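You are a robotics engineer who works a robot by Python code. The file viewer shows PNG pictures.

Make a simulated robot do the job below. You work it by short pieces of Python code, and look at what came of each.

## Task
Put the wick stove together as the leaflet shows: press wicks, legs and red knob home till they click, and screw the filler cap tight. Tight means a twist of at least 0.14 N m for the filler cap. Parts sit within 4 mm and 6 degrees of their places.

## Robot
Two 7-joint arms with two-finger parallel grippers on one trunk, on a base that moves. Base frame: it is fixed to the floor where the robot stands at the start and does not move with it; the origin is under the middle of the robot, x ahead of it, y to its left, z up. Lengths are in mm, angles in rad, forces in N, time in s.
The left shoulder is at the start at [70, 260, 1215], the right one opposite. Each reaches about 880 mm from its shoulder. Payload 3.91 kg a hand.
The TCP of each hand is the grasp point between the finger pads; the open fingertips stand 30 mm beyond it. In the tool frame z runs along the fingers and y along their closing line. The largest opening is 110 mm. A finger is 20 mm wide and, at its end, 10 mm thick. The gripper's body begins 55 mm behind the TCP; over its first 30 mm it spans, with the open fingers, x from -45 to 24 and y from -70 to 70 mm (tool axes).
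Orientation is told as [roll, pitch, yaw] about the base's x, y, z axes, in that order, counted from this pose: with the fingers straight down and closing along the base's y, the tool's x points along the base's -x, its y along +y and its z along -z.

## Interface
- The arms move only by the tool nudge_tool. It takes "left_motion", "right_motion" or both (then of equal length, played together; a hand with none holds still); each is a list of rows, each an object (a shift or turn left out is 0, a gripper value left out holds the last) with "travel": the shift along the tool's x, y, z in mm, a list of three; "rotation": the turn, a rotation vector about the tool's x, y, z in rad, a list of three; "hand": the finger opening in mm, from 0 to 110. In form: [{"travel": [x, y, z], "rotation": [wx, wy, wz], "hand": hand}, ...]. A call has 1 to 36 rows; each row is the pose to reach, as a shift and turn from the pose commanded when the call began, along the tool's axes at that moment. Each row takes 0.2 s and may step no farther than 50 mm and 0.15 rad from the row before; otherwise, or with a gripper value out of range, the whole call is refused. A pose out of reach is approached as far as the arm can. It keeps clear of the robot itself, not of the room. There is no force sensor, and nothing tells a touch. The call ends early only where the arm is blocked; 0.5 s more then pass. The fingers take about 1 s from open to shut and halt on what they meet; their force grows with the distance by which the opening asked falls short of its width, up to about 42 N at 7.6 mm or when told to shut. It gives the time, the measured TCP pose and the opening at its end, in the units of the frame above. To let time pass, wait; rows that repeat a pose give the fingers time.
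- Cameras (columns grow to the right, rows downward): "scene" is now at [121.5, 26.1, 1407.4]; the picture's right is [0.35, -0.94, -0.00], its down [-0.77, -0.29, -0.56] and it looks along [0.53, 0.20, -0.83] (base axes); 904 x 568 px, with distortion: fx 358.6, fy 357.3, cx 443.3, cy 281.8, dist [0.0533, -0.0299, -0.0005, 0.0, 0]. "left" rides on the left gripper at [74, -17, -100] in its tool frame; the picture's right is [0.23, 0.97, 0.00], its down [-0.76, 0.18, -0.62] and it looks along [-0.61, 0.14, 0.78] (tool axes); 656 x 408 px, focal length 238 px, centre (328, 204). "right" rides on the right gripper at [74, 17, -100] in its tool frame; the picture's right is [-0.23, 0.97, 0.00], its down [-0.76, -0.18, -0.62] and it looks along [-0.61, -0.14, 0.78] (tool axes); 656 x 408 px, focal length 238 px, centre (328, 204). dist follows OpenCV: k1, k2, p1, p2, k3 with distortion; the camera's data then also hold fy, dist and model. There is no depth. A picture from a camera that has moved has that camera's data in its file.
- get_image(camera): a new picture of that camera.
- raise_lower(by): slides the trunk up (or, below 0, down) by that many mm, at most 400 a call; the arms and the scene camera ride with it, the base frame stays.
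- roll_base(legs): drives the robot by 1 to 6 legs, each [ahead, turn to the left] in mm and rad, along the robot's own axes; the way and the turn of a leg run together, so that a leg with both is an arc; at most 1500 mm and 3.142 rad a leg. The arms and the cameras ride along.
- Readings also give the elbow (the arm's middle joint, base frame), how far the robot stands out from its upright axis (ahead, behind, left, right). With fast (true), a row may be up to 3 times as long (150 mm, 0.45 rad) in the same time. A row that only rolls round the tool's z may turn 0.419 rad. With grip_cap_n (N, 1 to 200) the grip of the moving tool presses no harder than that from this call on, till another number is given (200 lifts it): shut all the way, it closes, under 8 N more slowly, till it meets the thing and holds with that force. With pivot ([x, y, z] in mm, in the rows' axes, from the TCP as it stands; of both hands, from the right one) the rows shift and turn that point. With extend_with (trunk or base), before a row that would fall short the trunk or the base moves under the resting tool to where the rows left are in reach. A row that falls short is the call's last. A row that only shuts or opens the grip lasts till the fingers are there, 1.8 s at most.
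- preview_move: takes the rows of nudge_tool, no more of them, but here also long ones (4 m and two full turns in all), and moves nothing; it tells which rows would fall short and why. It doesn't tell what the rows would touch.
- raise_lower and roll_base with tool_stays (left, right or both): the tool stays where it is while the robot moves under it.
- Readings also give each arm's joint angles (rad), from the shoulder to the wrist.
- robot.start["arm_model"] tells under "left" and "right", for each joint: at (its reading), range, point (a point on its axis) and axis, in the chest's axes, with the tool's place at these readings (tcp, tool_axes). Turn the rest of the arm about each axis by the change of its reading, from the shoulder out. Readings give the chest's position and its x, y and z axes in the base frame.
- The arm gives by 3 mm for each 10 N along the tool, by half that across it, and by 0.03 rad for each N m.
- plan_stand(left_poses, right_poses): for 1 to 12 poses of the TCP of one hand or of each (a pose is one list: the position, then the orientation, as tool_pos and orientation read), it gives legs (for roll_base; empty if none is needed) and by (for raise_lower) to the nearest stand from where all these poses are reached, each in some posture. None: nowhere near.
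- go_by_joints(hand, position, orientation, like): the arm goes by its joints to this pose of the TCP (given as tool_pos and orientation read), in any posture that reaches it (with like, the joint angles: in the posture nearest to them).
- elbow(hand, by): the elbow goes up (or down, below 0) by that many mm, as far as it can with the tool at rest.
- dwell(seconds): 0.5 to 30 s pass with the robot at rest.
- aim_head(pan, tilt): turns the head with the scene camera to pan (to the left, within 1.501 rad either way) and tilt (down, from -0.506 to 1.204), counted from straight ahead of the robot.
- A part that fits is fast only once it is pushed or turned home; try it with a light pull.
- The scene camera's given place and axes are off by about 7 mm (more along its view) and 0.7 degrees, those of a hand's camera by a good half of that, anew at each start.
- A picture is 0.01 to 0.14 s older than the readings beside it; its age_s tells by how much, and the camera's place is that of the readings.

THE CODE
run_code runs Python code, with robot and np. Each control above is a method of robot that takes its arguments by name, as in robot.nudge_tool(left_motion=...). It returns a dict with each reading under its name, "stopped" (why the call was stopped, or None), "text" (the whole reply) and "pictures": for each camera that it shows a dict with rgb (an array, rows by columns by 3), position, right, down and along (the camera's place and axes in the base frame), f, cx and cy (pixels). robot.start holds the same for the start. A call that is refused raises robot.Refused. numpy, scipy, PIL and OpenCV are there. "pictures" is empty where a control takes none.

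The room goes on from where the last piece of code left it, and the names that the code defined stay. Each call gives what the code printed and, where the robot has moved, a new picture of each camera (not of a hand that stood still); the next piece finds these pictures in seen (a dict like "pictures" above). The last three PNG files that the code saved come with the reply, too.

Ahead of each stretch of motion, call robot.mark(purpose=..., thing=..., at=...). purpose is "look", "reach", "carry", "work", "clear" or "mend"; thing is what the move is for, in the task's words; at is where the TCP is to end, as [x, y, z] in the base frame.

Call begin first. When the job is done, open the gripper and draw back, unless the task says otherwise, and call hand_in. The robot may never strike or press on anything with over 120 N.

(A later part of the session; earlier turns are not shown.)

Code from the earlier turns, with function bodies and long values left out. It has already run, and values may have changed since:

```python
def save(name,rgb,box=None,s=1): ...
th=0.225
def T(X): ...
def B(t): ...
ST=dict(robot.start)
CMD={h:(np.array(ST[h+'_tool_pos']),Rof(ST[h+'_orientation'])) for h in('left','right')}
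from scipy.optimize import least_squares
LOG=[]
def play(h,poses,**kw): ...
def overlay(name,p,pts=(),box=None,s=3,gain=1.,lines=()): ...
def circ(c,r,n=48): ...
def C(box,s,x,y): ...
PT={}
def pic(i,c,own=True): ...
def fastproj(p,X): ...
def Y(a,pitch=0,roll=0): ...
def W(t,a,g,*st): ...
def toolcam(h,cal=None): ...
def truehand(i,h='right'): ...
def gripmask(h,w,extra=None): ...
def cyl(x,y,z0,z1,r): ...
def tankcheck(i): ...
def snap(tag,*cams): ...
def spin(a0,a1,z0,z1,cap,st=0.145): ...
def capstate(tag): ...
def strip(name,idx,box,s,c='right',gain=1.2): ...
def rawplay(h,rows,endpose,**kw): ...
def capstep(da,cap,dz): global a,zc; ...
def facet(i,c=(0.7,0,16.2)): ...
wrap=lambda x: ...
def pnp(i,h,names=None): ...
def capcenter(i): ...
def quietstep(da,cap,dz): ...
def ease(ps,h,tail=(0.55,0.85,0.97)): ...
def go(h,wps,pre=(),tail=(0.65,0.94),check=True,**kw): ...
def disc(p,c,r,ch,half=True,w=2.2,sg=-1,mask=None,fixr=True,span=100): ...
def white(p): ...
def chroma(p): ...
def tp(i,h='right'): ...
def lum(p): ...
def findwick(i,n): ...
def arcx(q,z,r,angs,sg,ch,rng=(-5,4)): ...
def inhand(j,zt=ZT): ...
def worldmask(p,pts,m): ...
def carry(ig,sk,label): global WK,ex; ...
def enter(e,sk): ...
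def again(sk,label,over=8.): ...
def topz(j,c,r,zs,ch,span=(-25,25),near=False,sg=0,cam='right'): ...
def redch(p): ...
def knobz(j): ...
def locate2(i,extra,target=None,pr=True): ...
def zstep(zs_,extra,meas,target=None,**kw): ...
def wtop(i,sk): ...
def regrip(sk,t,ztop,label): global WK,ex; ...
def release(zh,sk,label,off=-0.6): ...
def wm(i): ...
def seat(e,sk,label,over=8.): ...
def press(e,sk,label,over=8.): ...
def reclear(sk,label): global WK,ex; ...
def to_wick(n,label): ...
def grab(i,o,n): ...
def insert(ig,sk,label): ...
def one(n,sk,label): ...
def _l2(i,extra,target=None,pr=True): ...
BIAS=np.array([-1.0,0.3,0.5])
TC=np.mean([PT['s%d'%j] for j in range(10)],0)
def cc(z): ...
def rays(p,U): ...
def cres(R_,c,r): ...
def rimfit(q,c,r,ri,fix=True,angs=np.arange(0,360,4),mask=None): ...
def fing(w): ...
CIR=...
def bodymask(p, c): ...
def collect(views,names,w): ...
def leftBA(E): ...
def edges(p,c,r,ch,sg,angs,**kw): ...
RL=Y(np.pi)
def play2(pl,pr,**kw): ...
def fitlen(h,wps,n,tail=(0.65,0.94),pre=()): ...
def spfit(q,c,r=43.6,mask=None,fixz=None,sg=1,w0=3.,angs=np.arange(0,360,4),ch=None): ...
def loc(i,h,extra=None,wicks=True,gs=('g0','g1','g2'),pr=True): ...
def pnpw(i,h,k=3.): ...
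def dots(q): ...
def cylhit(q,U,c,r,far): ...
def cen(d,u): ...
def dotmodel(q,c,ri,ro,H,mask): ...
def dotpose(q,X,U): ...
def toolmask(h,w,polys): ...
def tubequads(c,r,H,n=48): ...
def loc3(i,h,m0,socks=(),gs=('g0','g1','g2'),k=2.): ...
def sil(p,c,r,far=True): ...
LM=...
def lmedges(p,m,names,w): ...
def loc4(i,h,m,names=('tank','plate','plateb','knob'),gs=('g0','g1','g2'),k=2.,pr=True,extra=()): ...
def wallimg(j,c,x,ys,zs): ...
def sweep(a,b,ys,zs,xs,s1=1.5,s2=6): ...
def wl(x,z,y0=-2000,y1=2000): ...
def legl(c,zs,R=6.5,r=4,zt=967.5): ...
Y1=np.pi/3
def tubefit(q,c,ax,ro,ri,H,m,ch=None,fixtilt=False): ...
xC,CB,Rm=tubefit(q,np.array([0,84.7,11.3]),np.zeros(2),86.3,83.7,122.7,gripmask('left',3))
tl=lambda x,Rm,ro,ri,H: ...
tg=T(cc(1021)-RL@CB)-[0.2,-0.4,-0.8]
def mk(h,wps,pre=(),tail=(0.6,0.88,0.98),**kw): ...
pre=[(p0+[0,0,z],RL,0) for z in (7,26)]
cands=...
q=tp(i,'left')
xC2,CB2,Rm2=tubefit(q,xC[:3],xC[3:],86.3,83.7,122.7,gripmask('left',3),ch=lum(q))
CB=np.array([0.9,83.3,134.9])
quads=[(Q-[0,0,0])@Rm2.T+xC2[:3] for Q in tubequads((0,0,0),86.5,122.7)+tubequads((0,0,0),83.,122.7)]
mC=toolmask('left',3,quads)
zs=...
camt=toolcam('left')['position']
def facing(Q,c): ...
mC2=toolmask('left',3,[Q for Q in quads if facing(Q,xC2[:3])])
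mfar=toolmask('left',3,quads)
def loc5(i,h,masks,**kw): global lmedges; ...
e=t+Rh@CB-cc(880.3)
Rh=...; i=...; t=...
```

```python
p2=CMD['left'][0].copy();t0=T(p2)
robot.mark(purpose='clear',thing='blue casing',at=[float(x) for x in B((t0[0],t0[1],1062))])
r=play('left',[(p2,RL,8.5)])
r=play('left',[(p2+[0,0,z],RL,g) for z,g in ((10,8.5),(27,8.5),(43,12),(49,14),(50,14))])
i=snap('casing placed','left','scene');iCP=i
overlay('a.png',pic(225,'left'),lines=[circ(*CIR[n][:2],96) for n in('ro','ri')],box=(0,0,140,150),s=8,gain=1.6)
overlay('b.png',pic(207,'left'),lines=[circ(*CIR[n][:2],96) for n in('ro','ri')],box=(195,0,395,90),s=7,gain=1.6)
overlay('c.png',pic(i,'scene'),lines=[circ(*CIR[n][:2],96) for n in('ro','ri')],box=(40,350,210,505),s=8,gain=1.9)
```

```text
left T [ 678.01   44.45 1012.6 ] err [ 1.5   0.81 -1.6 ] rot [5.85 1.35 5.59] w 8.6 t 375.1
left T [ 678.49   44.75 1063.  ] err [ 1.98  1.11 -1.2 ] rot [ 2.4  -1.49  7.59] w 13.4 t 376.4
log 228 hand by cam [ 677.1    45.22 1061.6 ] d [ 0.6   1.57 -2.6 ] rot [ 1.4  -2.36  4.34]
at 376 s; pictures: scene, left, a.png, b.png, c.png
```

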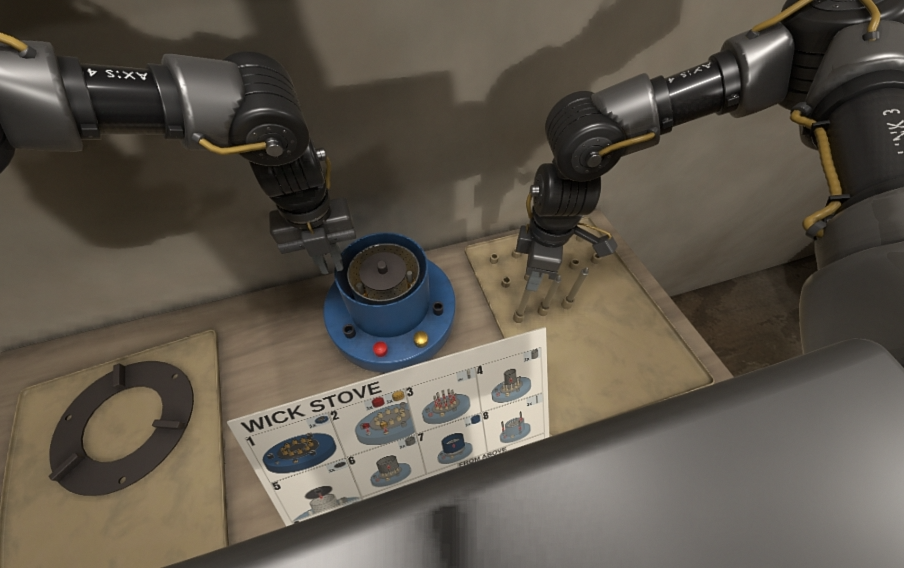

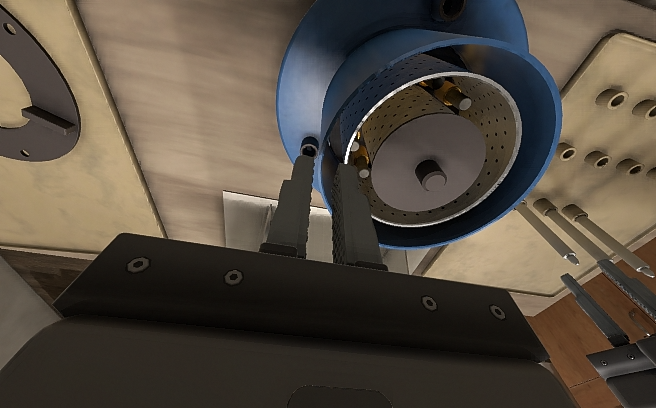

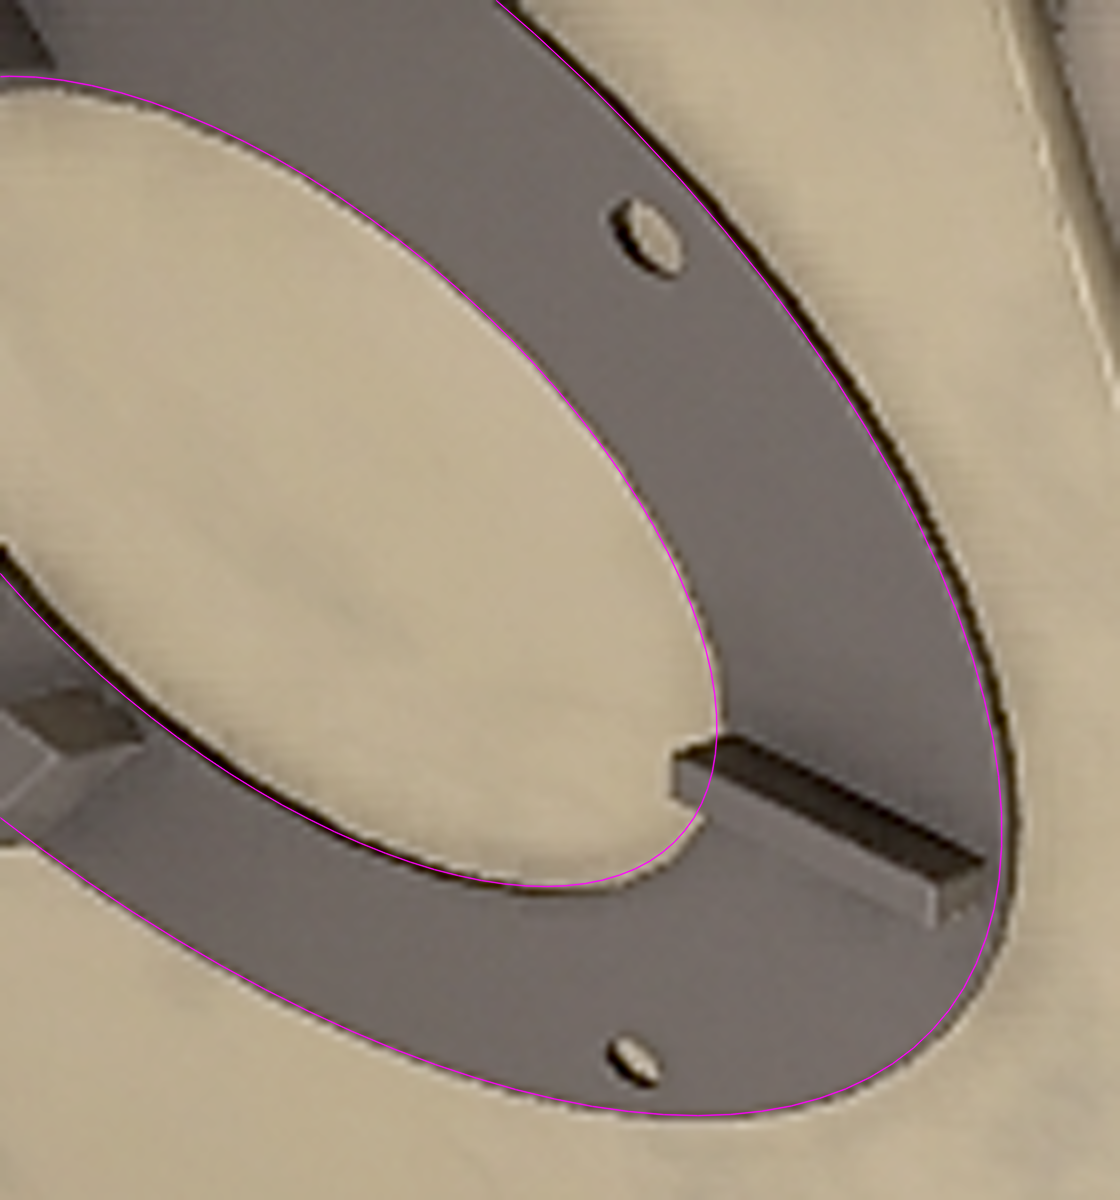

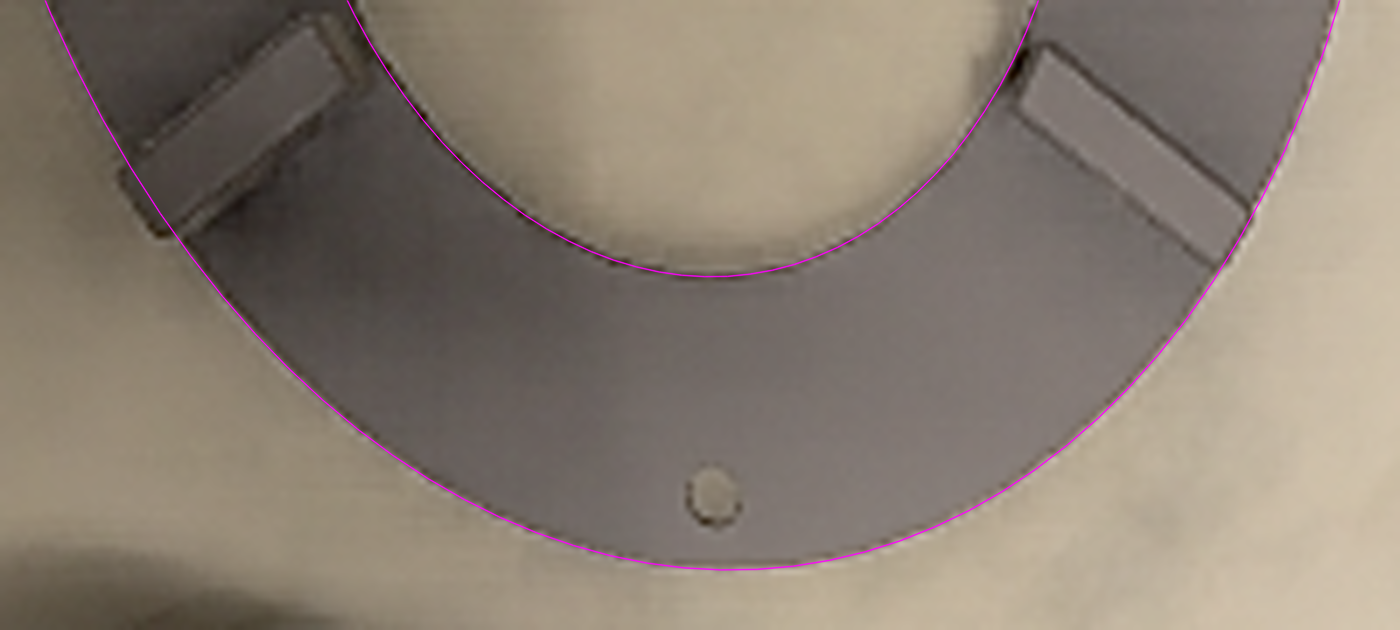

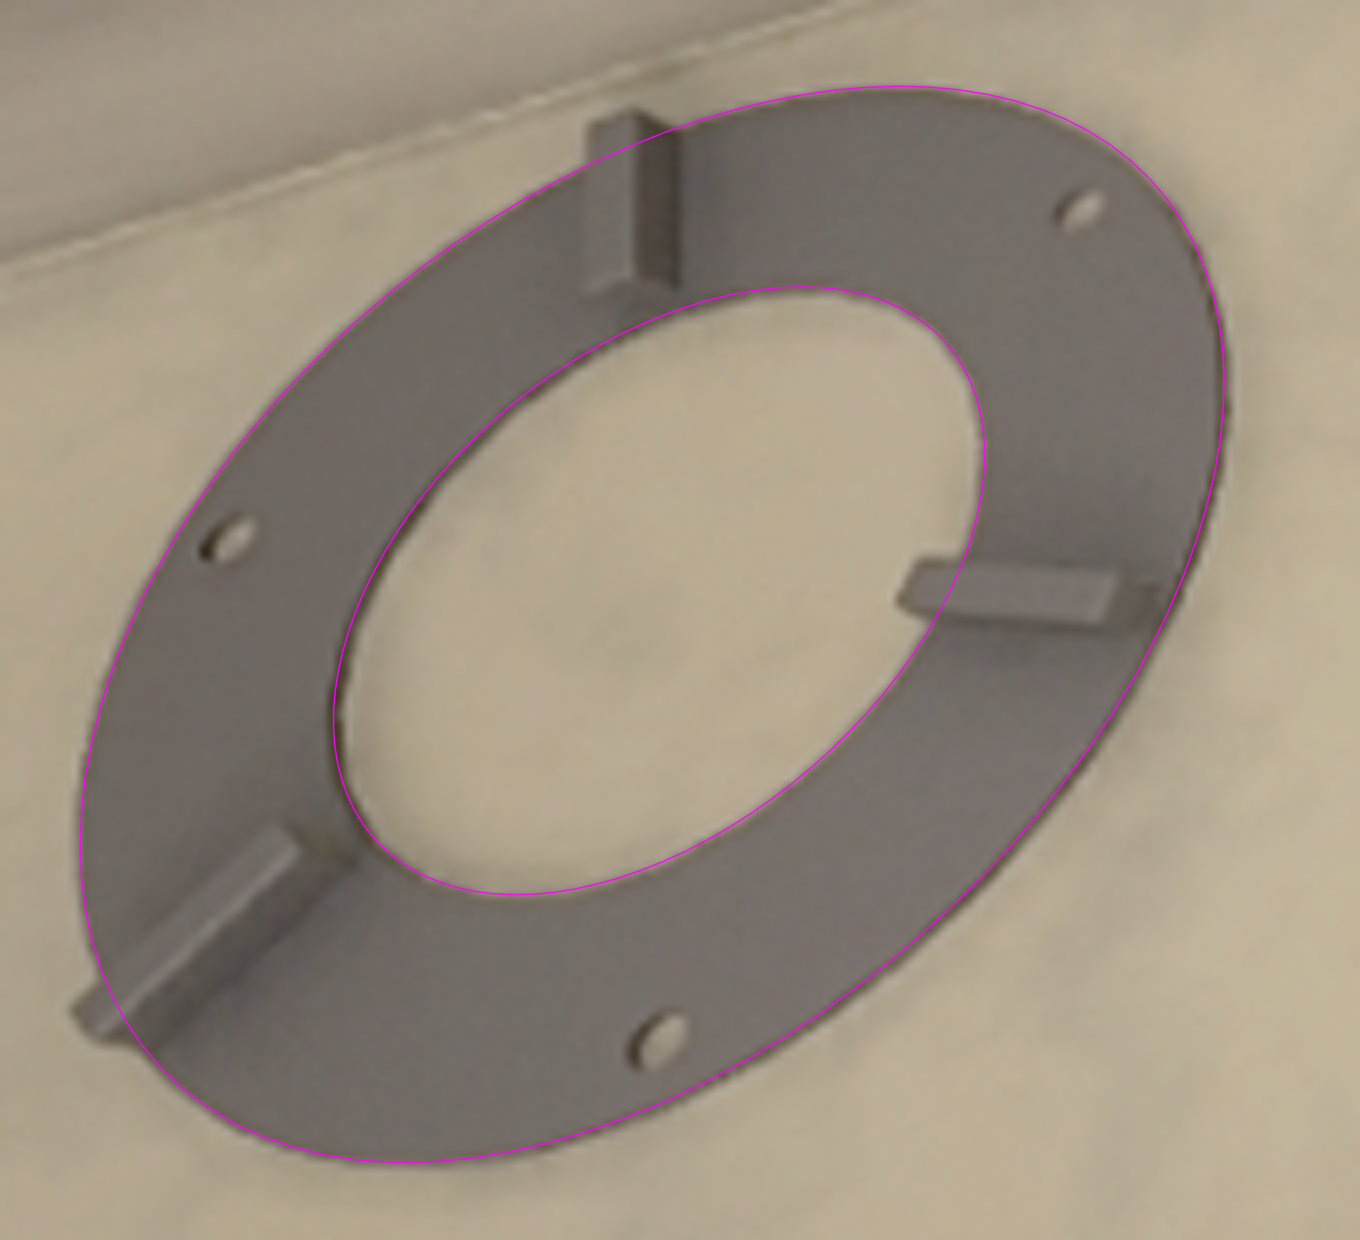

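```python
RC=CIR['ro'][0].copy()
def ribpts(c,az,r0,r1,w,z):
    u=np.array([np.cos(az+th),np.sin(az+th),0]);v=np.array([-u[1],u[0],0]);c=np.r_[c[:2],z]
    return np.array([c+u*r0+v*w/2,c+u*r0-v*w/2,c+u*r1+v*w/2,c+u*r1-v*w/2])
O_=[(pic(225,'left'),[C((0,0),8,*a) for a in((675,758),(672,797),(938,885),(935,927))]),(pic(207,'left'),[C((195,0),7,*a) for a in((1043,42),(1017,100),(1250,215),(1217,268))]),(pic(228,'scene'),[C((40,350),8,*a) for a in((920,560),(897,602),(1120,572),(1103,622))])]
s=least_squares(lambda x:np.concatenate([(fastproj(p_,ribpts(RC,*x))-np.array(u)).ravel() for p_,u in O_]),[np.radians(249),71,117,12,844]);print(np.degrees(s.x[0]),s.x[1:],s.fun.round(1));RIB=s.x.copy()
# casing, sleeve and spreader as seen with the hand located on the tank
i=iCP;m=gripmask('left',14);mm=m.copy();worldmask(pic(i,'left'),cyl(*TC[:2],880,1004,88),mm)
t,Rh=loc5(i,'left',{'*':mm,'spr':m},names=('tank','spr'),k=3);p=pic(i,'left')
E_=edges(p,cc(1002.8),86.3,chroma(p),-1,sil(p,cc(1002.8),86.3,True),w=2,mask=m,thr=.08);E2=edges(p,cc(1002.8),83.7,lum(p),0,sil(p,cc(1002.8),83.7,False),w=1.3,mask=m,thr=.08)
s=least_squares(lambda x:np.r_[cres(rays(p,E_),x,86.3),cres(rays(p,E2),x,83.7)],cc(1002.8),loss='cauchy',f_scale=.2);print('casing',T(s.x-cc(880.3)),len(E_),len(E2))
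o=rimfit(p,cc(990.3),66.3,64.1,mask=m);print('outer',T(o[0]-cc(890.3)),o[1:])
overlay('a.png',p,lines=[circ(PT[g],10.2) for g in('g0','g1','g2')]+[circ(cc(1002.8),86.3,96),circ(cc(1002.8),83.7,96),circ(cc(990.3),66.3,96),circ(cc(990.3),64.1,96),circ(cc(993.8),43.6),circ(cc(880.3),86,96)],box=(265,0,585,260),s=4,gain=1.5)
```

```text
248.85733385532302 [ 71.28 117.53   9.48 847.52] [-0.5 -1.2 -0.3 -0.9 -0.5 -0.2 -0.7 -0.7  0.3  0.6 -0.3  0.7  0.3  0.5  0.5  0.5  0.5  0.   0.6  0.2  0.4  0.5 -0.1 -0.3]
  loc [('tank', 33, 0.19, 0.21), ('spr', 57, 0.02, 0.13), ('g0', 22, 0.06, 0.33), ('g0', 20, 0.24, 0.24), ('g2', 21, 0.23, 0.23), ('g2', 16, 0.05, 0.16)] true-cmd [-0.33 -1.68 -2.01] rot [6.5 1.6 6.9]
casing [ -0.2   -0.5  121.44] 62 30
outer [ 1.77 -0.91 99.88] (70, 72, np.float64(0.27255158613557384))
at 376 s; pictures: a.png
```

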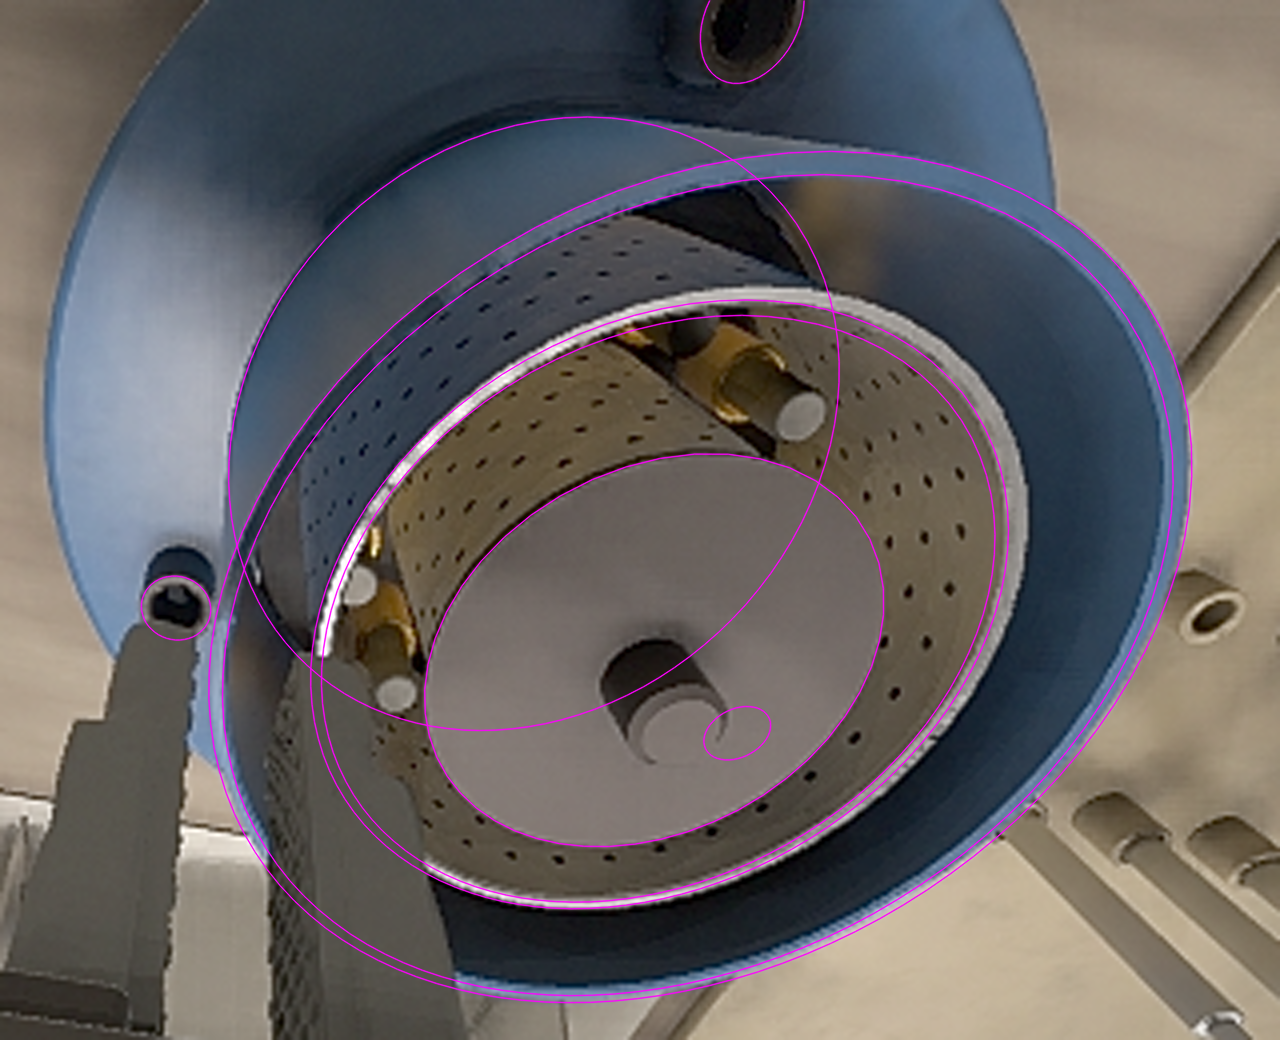

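```python
AZ=RIB[0]-2*np.pi/3;YR=AZ+np.pi/2;rm=(RIB[1]+RIB[2])/2;RT=T(RC);gp=RT+rm*np.array([np.cos(AZ),np.sin(AZ),0]);print(gp,np.degrees(YR))
t0=T(CMD['left'][0])
robot.mark(purpose='reach',thing='top ring (left hand waits over its rib)',at=[float(x) for x in B((gp[0],gp[1],890))])
r=go('left',[W((t0[0]-3,t0[1]+70,1066),np.pi+.08,22),W((630,300,1020),np.pi+.35,42),W((555,510,930),YR-.05,60),W((gp[0]+1,gp[1]-3,901),YR,64),W((gp[0],gp[1],891),YR,64)],step=46)
i=snap('ring hover','left','right','scene');iR=i
rl=[ribpts(RC,RIB[0]+k*2*np.pi/3,*RIB[1:])[[0,1,3,2,0]] for k in range(3)]
overlay('a.png',pic(i,'left'),lines=[circ(*CIR[n][:2],96) for n in('ro','ri')]+rl,box=(230,0,656,300),s=3.2,gain=1.5)
L0l=legl(PT['l0'],955.3,7,4.3,969)
overlay('b.png',pic(i,'right'),lines=L0l+legl(PT['l1'],955.3,7,4.3,969),box=(230,30,380,180),s=8,gain=1.5)
```

```text
[533.27 559.61 831.01] 218.85733385532302
left T [533.74 561.99 891.6 ] err [0.47 2.38 0.6 ] rot [ 2.36 -1.85  4.4 ] w 63.6 t 380.0
log 229 hand by cam [532.35 561.51 890.11] d [-0.92  1.9  -0.89] rot [ 1.16 -2.71  5.21]
hand by cam [ 585.38 -306.36 1009.51] d [-1.29 -0.69  1.51] rot [0.89 2.73 1.74]
at 380 s; pictures: scene, left, a.png, b.png
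```

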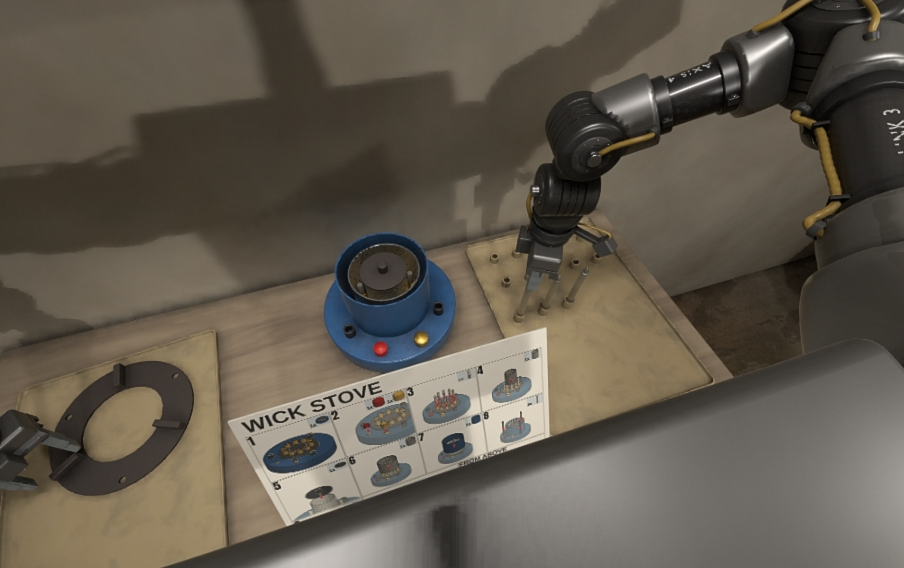

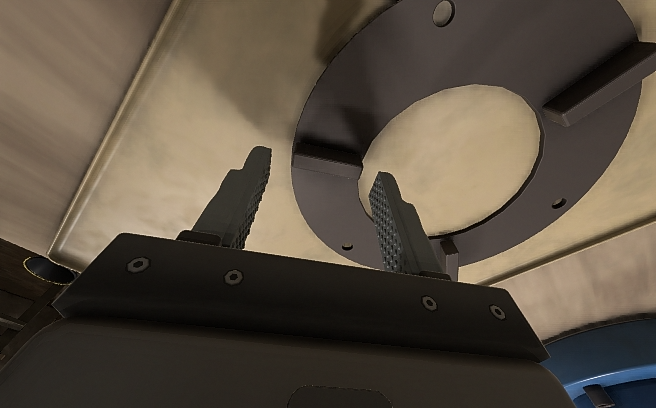

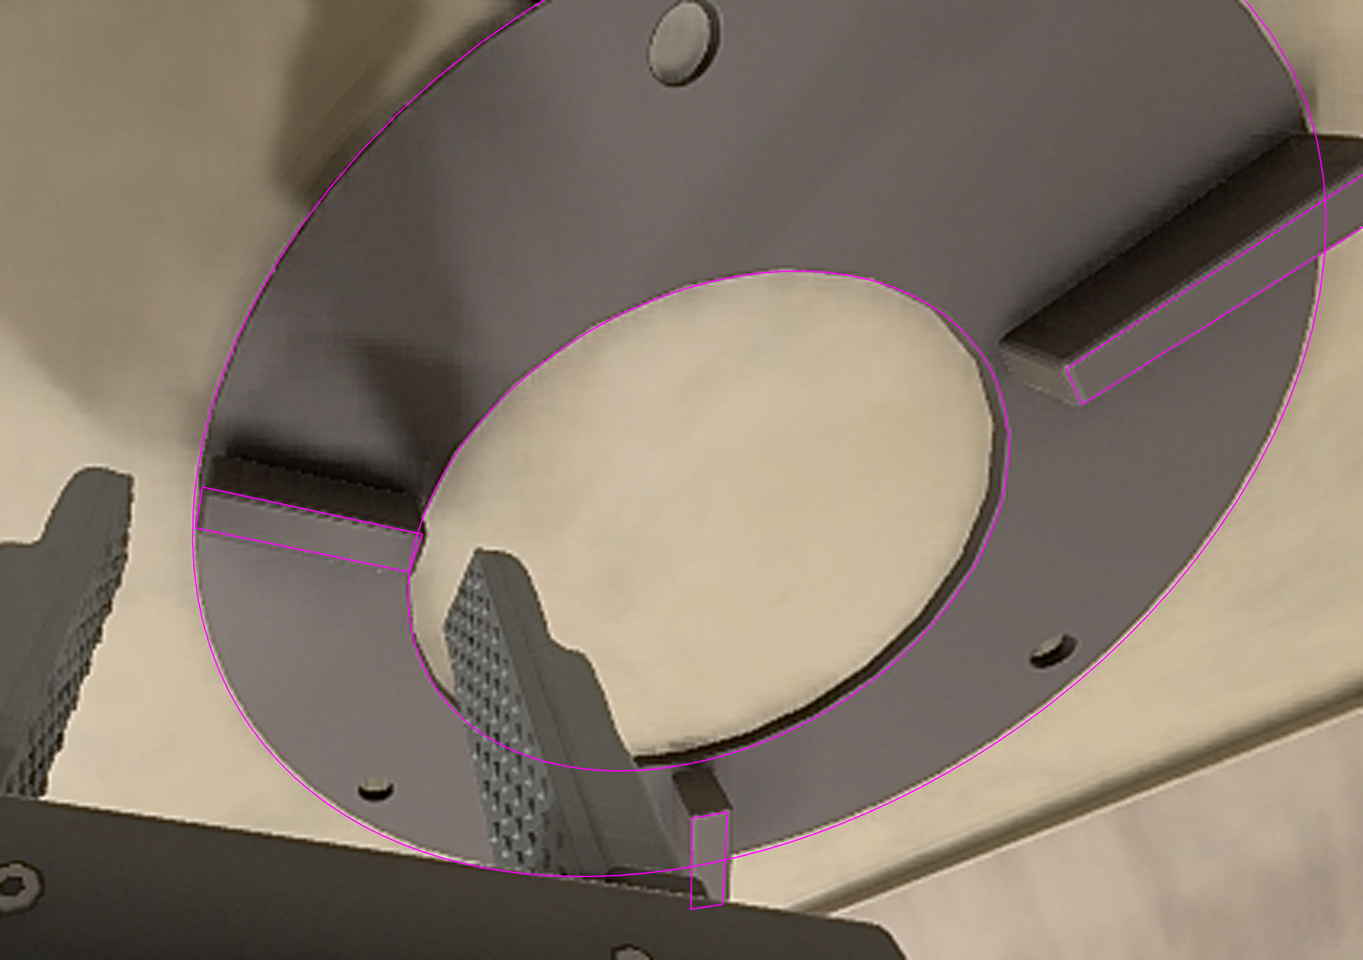

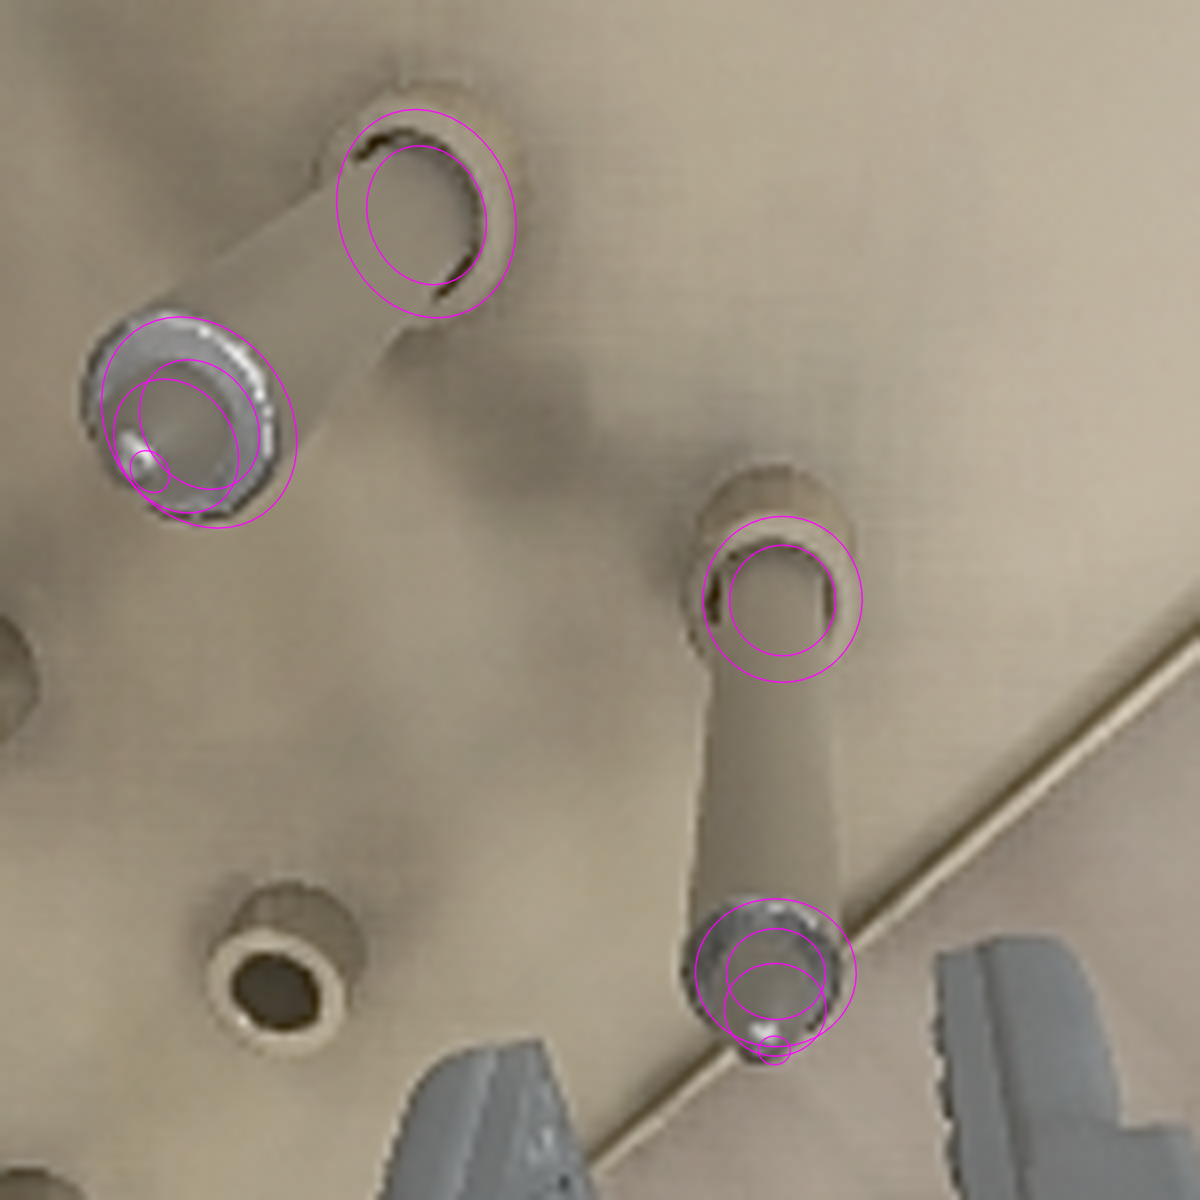

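```python
ZS=955.3;RLG=6.85
def findleg(i,n):
    p=pic(i,'right');m=gripmask('right',LOG[i]['st']['right_grip_width']);c=np.r_[PT[n][:2],ZS];L_=lum(p);best=None
    for it in range(3):
        E_=edges(p,c,RLG,L_,1,np.arange(0,360,8),w=2.2 if it==0 else 1.,mask=m,thr=.06);R_=rays(p,E_)
        s=least_squares(lambda x:cres(R_,np.r_[x,ZS],RLG),c[:2],loss='cauchy',f_scale=.15);c=np.r_[s.x,ZS]
    return c,len(E_),np.median(np.abs(s.fun))
def grableg(i,n,yaw):
    o=findleg(i,n);t,Rh=truehand(i);d=Rh.T@(o[0]-t);print('leg',T(o[0]),o[1:],'in tool',d)
    assert np.linalg.norm(d[:2])<4 and o[1]>15
    p0=CMD['right'][0]+(o[0]-t)*[1,1,0]*.8;R_=Y(yaw)
    r=play('right',[(np.r_[p0[:2],z],R_,g) for z,g in ((994,27),(974,25),(958,23),(950.7,22),(949.5,22),(949.5,0))],grip_cap_n=200)
    return snap(n+' grip','right')
robot.mark(purpose='reach',thing='leg 1',at=[float(x) for x in np.r_[PT['l0'][:2],950]])
ig=grableg(i,'l0',Y1);q=tp(ig)
def leglines(x0,x1,zs=-5.3,zb=124.):
    f=lambda z:np.array([x0+(x1-x0)*(z-zs)/(zb-zs),0.1,z])
    return [circ(f(zs),RLG),circ(f(zs),4.3),circ(f(zb),RLG),circ(f(zs-13.7),1.3)]
overlay('a.png',q,lines=leglines(0,0),box=(285,70,375,240),s=7,gain=1.5)
```

```text
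leg [ 586.41 -306.1   955.3 ] (42, np.float64(0.22075212516933984)) in tool [-0.77 -0.92 54.21]
right T [ 586.92 -304.21  947.5 ] err [-0.57  1.26 -2.  ] rot [-4.7  -1.7   4.81] w 12.9 t 381.9
log 230 hand by cam [ 585.98 -305.5   949.34] d [-1.52 -0.03 -0.16] rot [-3.66 -0.73  5.57]
at 382 s; pictures: scene, right, a.png
```

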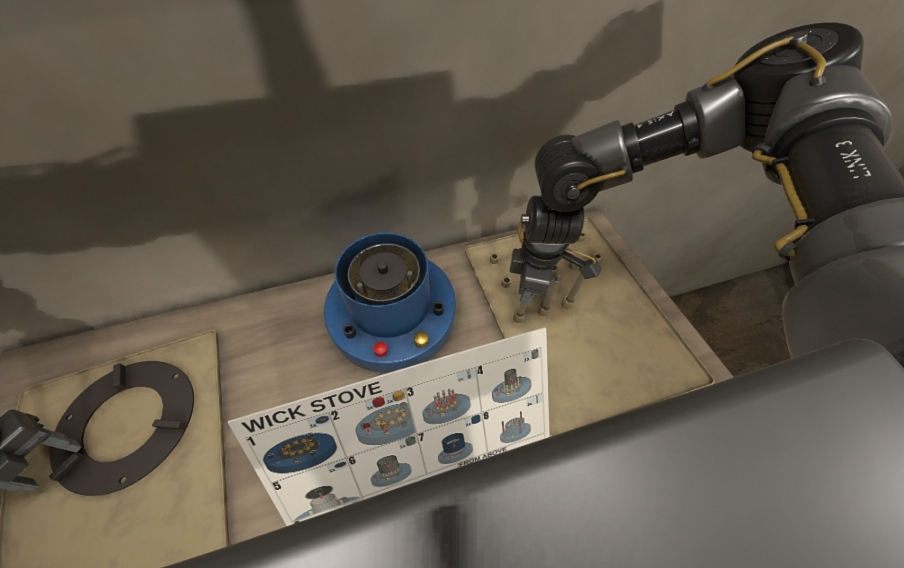

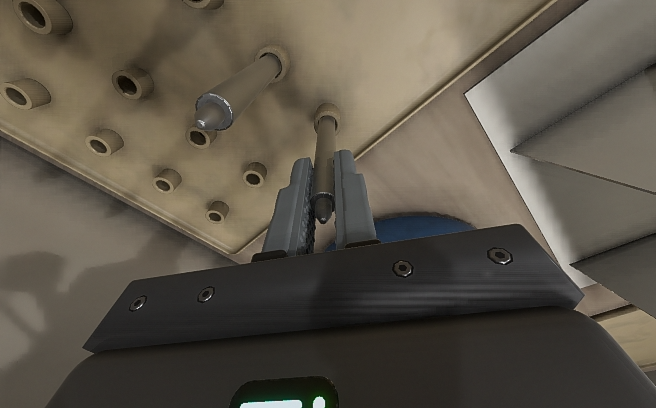

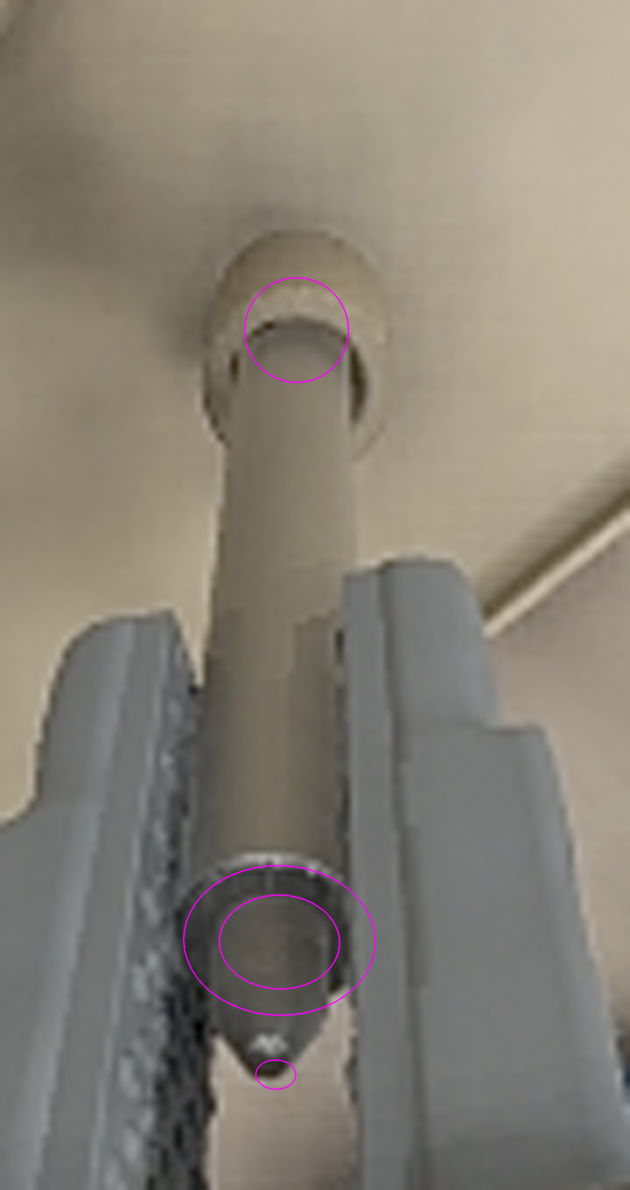

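```python
LB=np.array([0.3,0.1,123.4]);R1=Y(Y1);p0=CMD['right'][0].copy();t0=T(p0);tg=T(PT['g1']+[0,0,4.5]-R1@LB)-BIAS
robot.mark(purpose='carry',thing='leg 1',at=[float(x) for x in B((tg[0],tg[1],1003.5))])
r=go('right',[W((t0[0]+2,t0[1]+8,1005),Y1,0),W((603,-225,1044),Y1,0),W((tg[0]-4,tg[1]-12,1046),Y1,0),W((tg[0],tg[1]-1,1039),Y1,0),W(tg,Y1,0)],pre=[(p0+[0,0,z],R1,0) for z in (8,28)],step=42,tail=(0.6,0.88,0.98))
i=snap('leg1 hover','right','scene');q=tp(i)
overlay('a.png',q,lines=[circ((0.3,.1,123.4),6.7)],box=(285,70,375,240),s=7,gain=1.7)
save('b.png',(255*(LOG[i]['pics']['scene']['rgb']/255.)**(1/1.6)).astype(np.uint8),(405,250,465,330),12)
```

```text
right T [ 625.55 -130.96 1028.2 ] err [-0.04  0.94 -1.18] rot [ 1.62 -1.54  3.8 ] w 12.8 t 384.6
log 231 hand by cam [ 624.88 -130.84 1028.67] d [-0.71  1.06 -0.7 ] rot [ 3.57 -1.42  3.29]
at 385 s; pictures: scene, right, a.png, b.png
```

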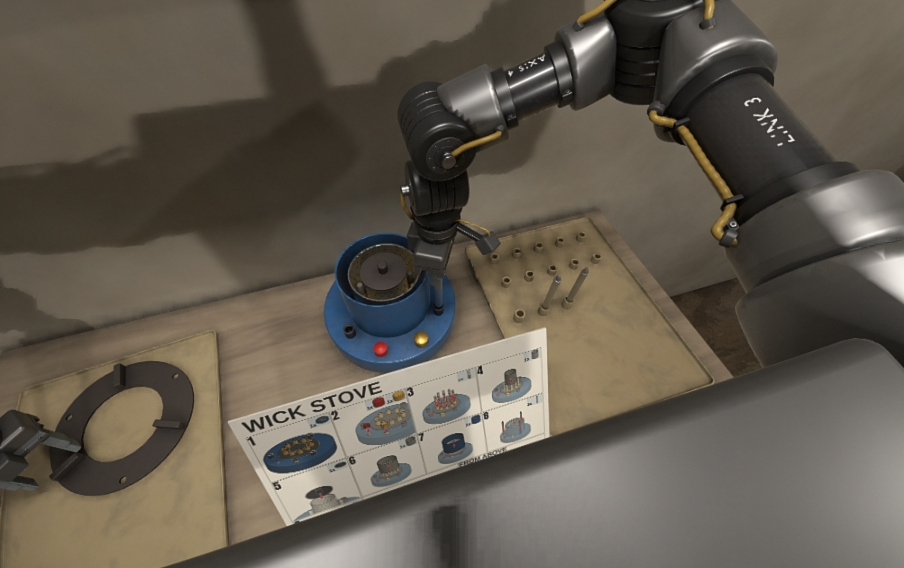

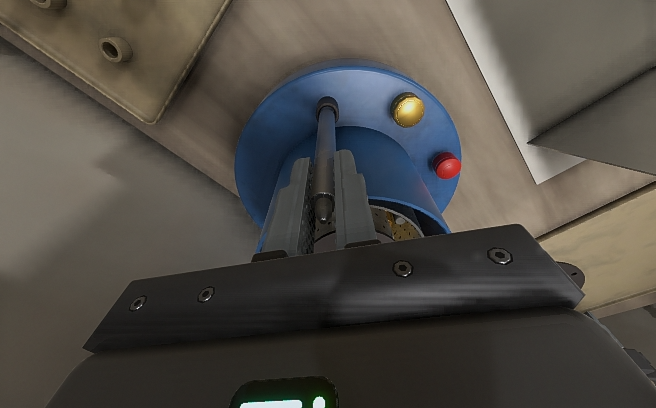

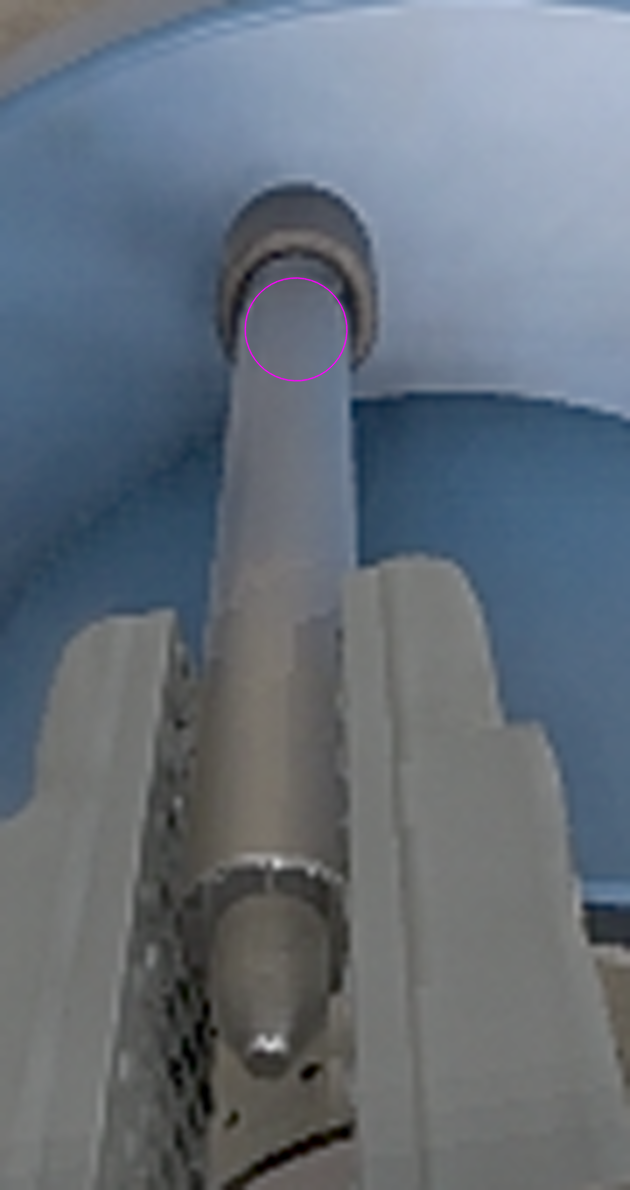

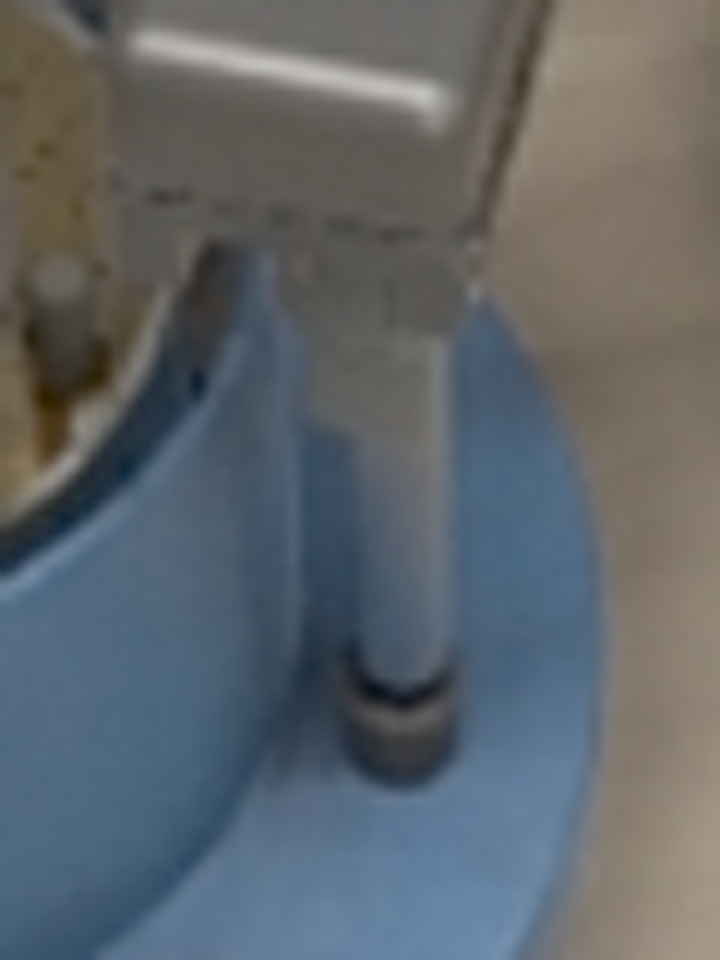

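```python
exl=np.vstack([cyl(0,0,-19,-5,5),cyl(1,0,-5,126,7.3)])
mL=gripmask('right',13,exl);mm=mL.copy();worldmask(pic(i,'right'),cyl(*TC[:2],880,1004,88),mm)
t,Rh=loc4(i,'right',mm,names=('tank','knob'),gs=('g1',),k=2);print('end-socket',T(t+Rh@LB-PT['g1']))
tc_=lambda z,x=0.3,r=6.7:circ((x,.1,z),r)@Rh.T+t
overlay('a.png',pic(i,'right'),lines=[circ(PT['g1'],7.15),circ(PT['g1'],10.2),tc_(123.4),circ(PT['g1']-[0,0,22],10.2)],box=(305,85,350,135),s=20,gain=1.7)
overlay('b.png',pic(i,'scene'),lines=[circ(PT['g1'],7.15),circ(PT['g1'],10.2),tc_(123.4),tc_(40)],box=(423,280,455,322),s=24,gain=1.6)
t0_,Rh0=truehand(230);overlay('c.png',pic(230,'right'),lines=[circ((0.3,.1,z),6.7)@Rh0.T+t0_ for z in(103.4,123.4)]+[circ(np.r_[PT['l0'][:2],z],r_) for z,r_ in((846,11),(826,11))],box=(305,95,350,145),s=20,gain=1.4)
```

```text
loc [('tank', 46, 0.12, 0.12), ('knob', 63, -0.08, 0.09), ('g1', 18, -0.02, 0.13)] true-cmd [0.7  1.68 0.14] rot [-6.   5.9  3.3]
end-socket [0.82 0.82 4.15]
at 385 s; pictures: a.png, b.png, c.png
```

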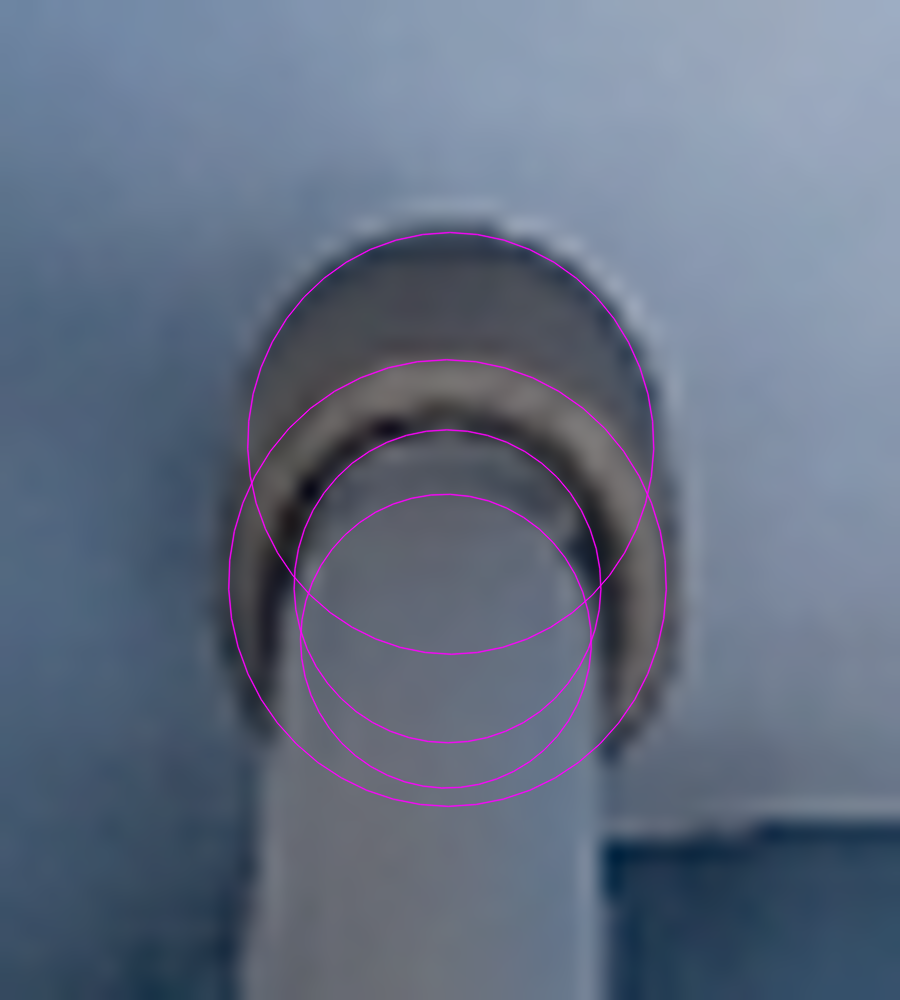

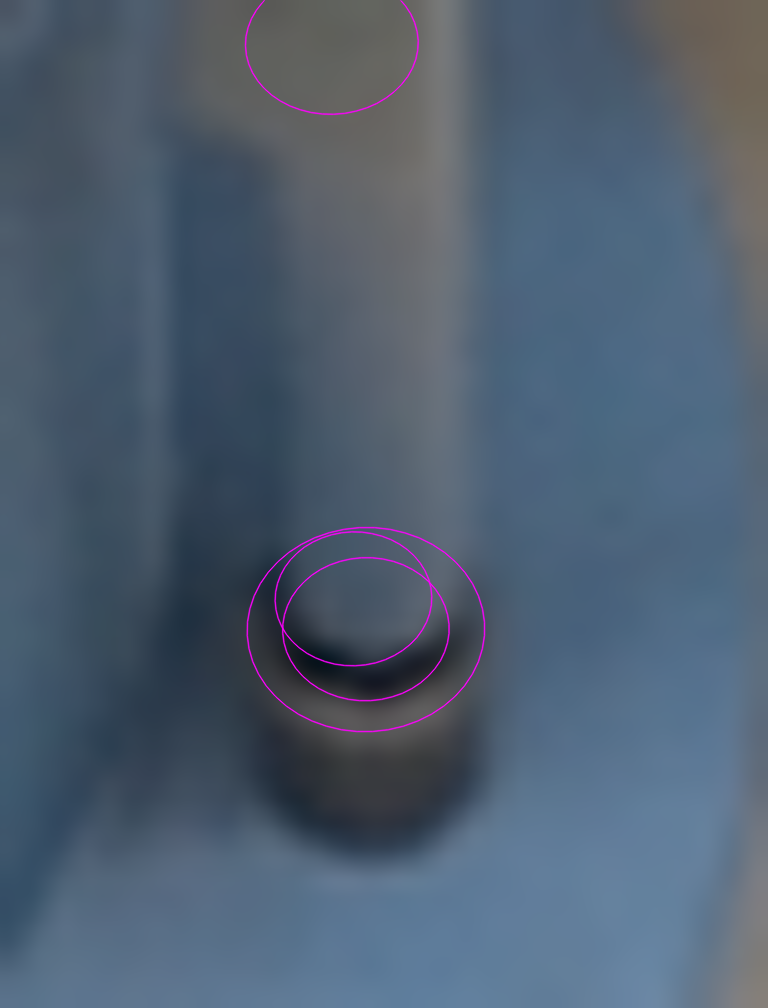

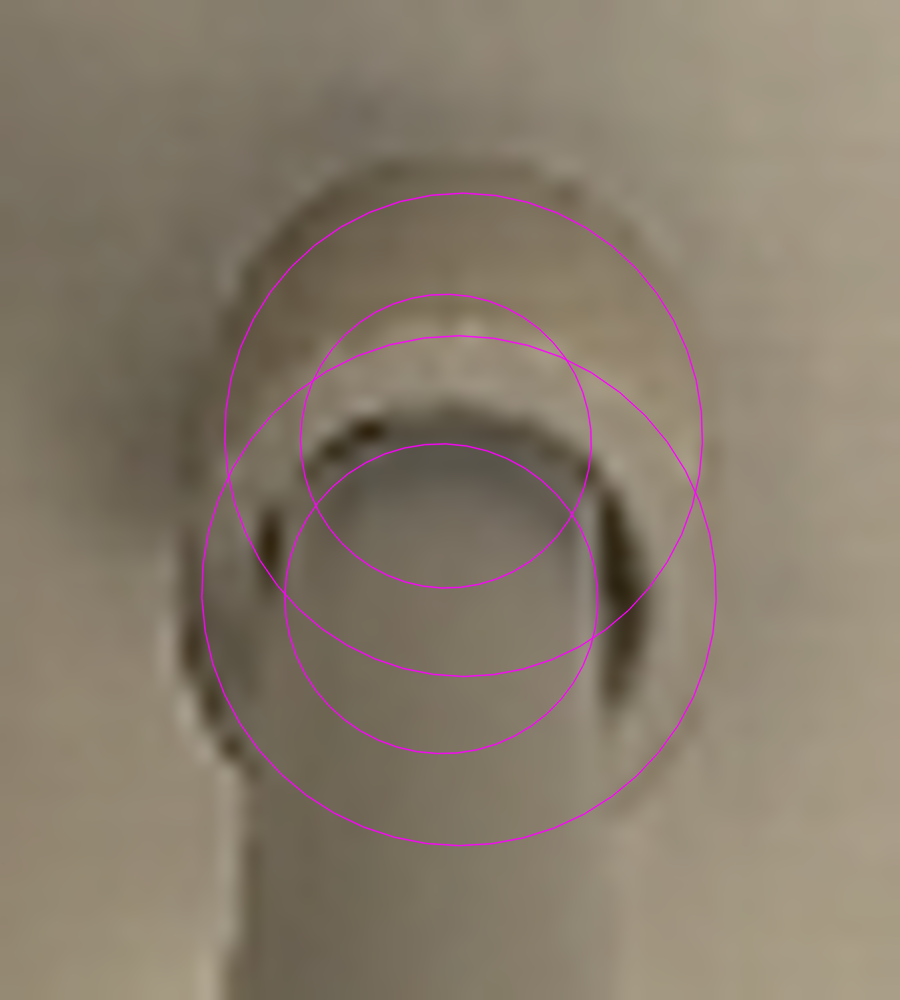

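```python
LB=np.array([2.3,0.0,123.4]);ihov=i
p2=CMD['right'][0]+(B((0.4,0.8,0))-B((0,0,0)));z0=p2[2]
r=play('right',[(np.r_[p2[:2],z0-z],R1,0) for z in (1,3.5,7,10.5,11)])
i=snap('leg1 in','right','scene')
def legloc(i,g,names=('tank','knob')):
    mm=mL.copy();worldmask(pic(i,'right'),cyl(*TC[:2],880,1004,88),mm);return loc4(i,'right',mm,names=names,gs=(),k=1.3)
t,Rh=legloc(i,'g1');print('end-socket',T(t+Rh@LB-PT['g1']))
strip('a.png',[ihov,i],(300,85,355,230),7,gain=1.7)
```

```text
right T [ 626.26 -132.77 1020.  ] err [ 0.28 -1.67  1.62] rot [2.2  0.37 3.8 ] w 12.8 t 385.9
log 232 hand by cam [ 625.55 -131.47 1019.12] d [-0.44 -0.37  0.75] rot [ 2.75 -1.33  3.57]
  loc [('tank', 43, 0.14, 0.15), ('knob', 62, -0.04, 0.06)] true-cmd [-0.69  0.39  0.09] rot [ 2.3  2.8 -1.6]
end-socket [-0.48 -0.53 -6.91]
at 386 s; pictures: scene, right, a.png
```

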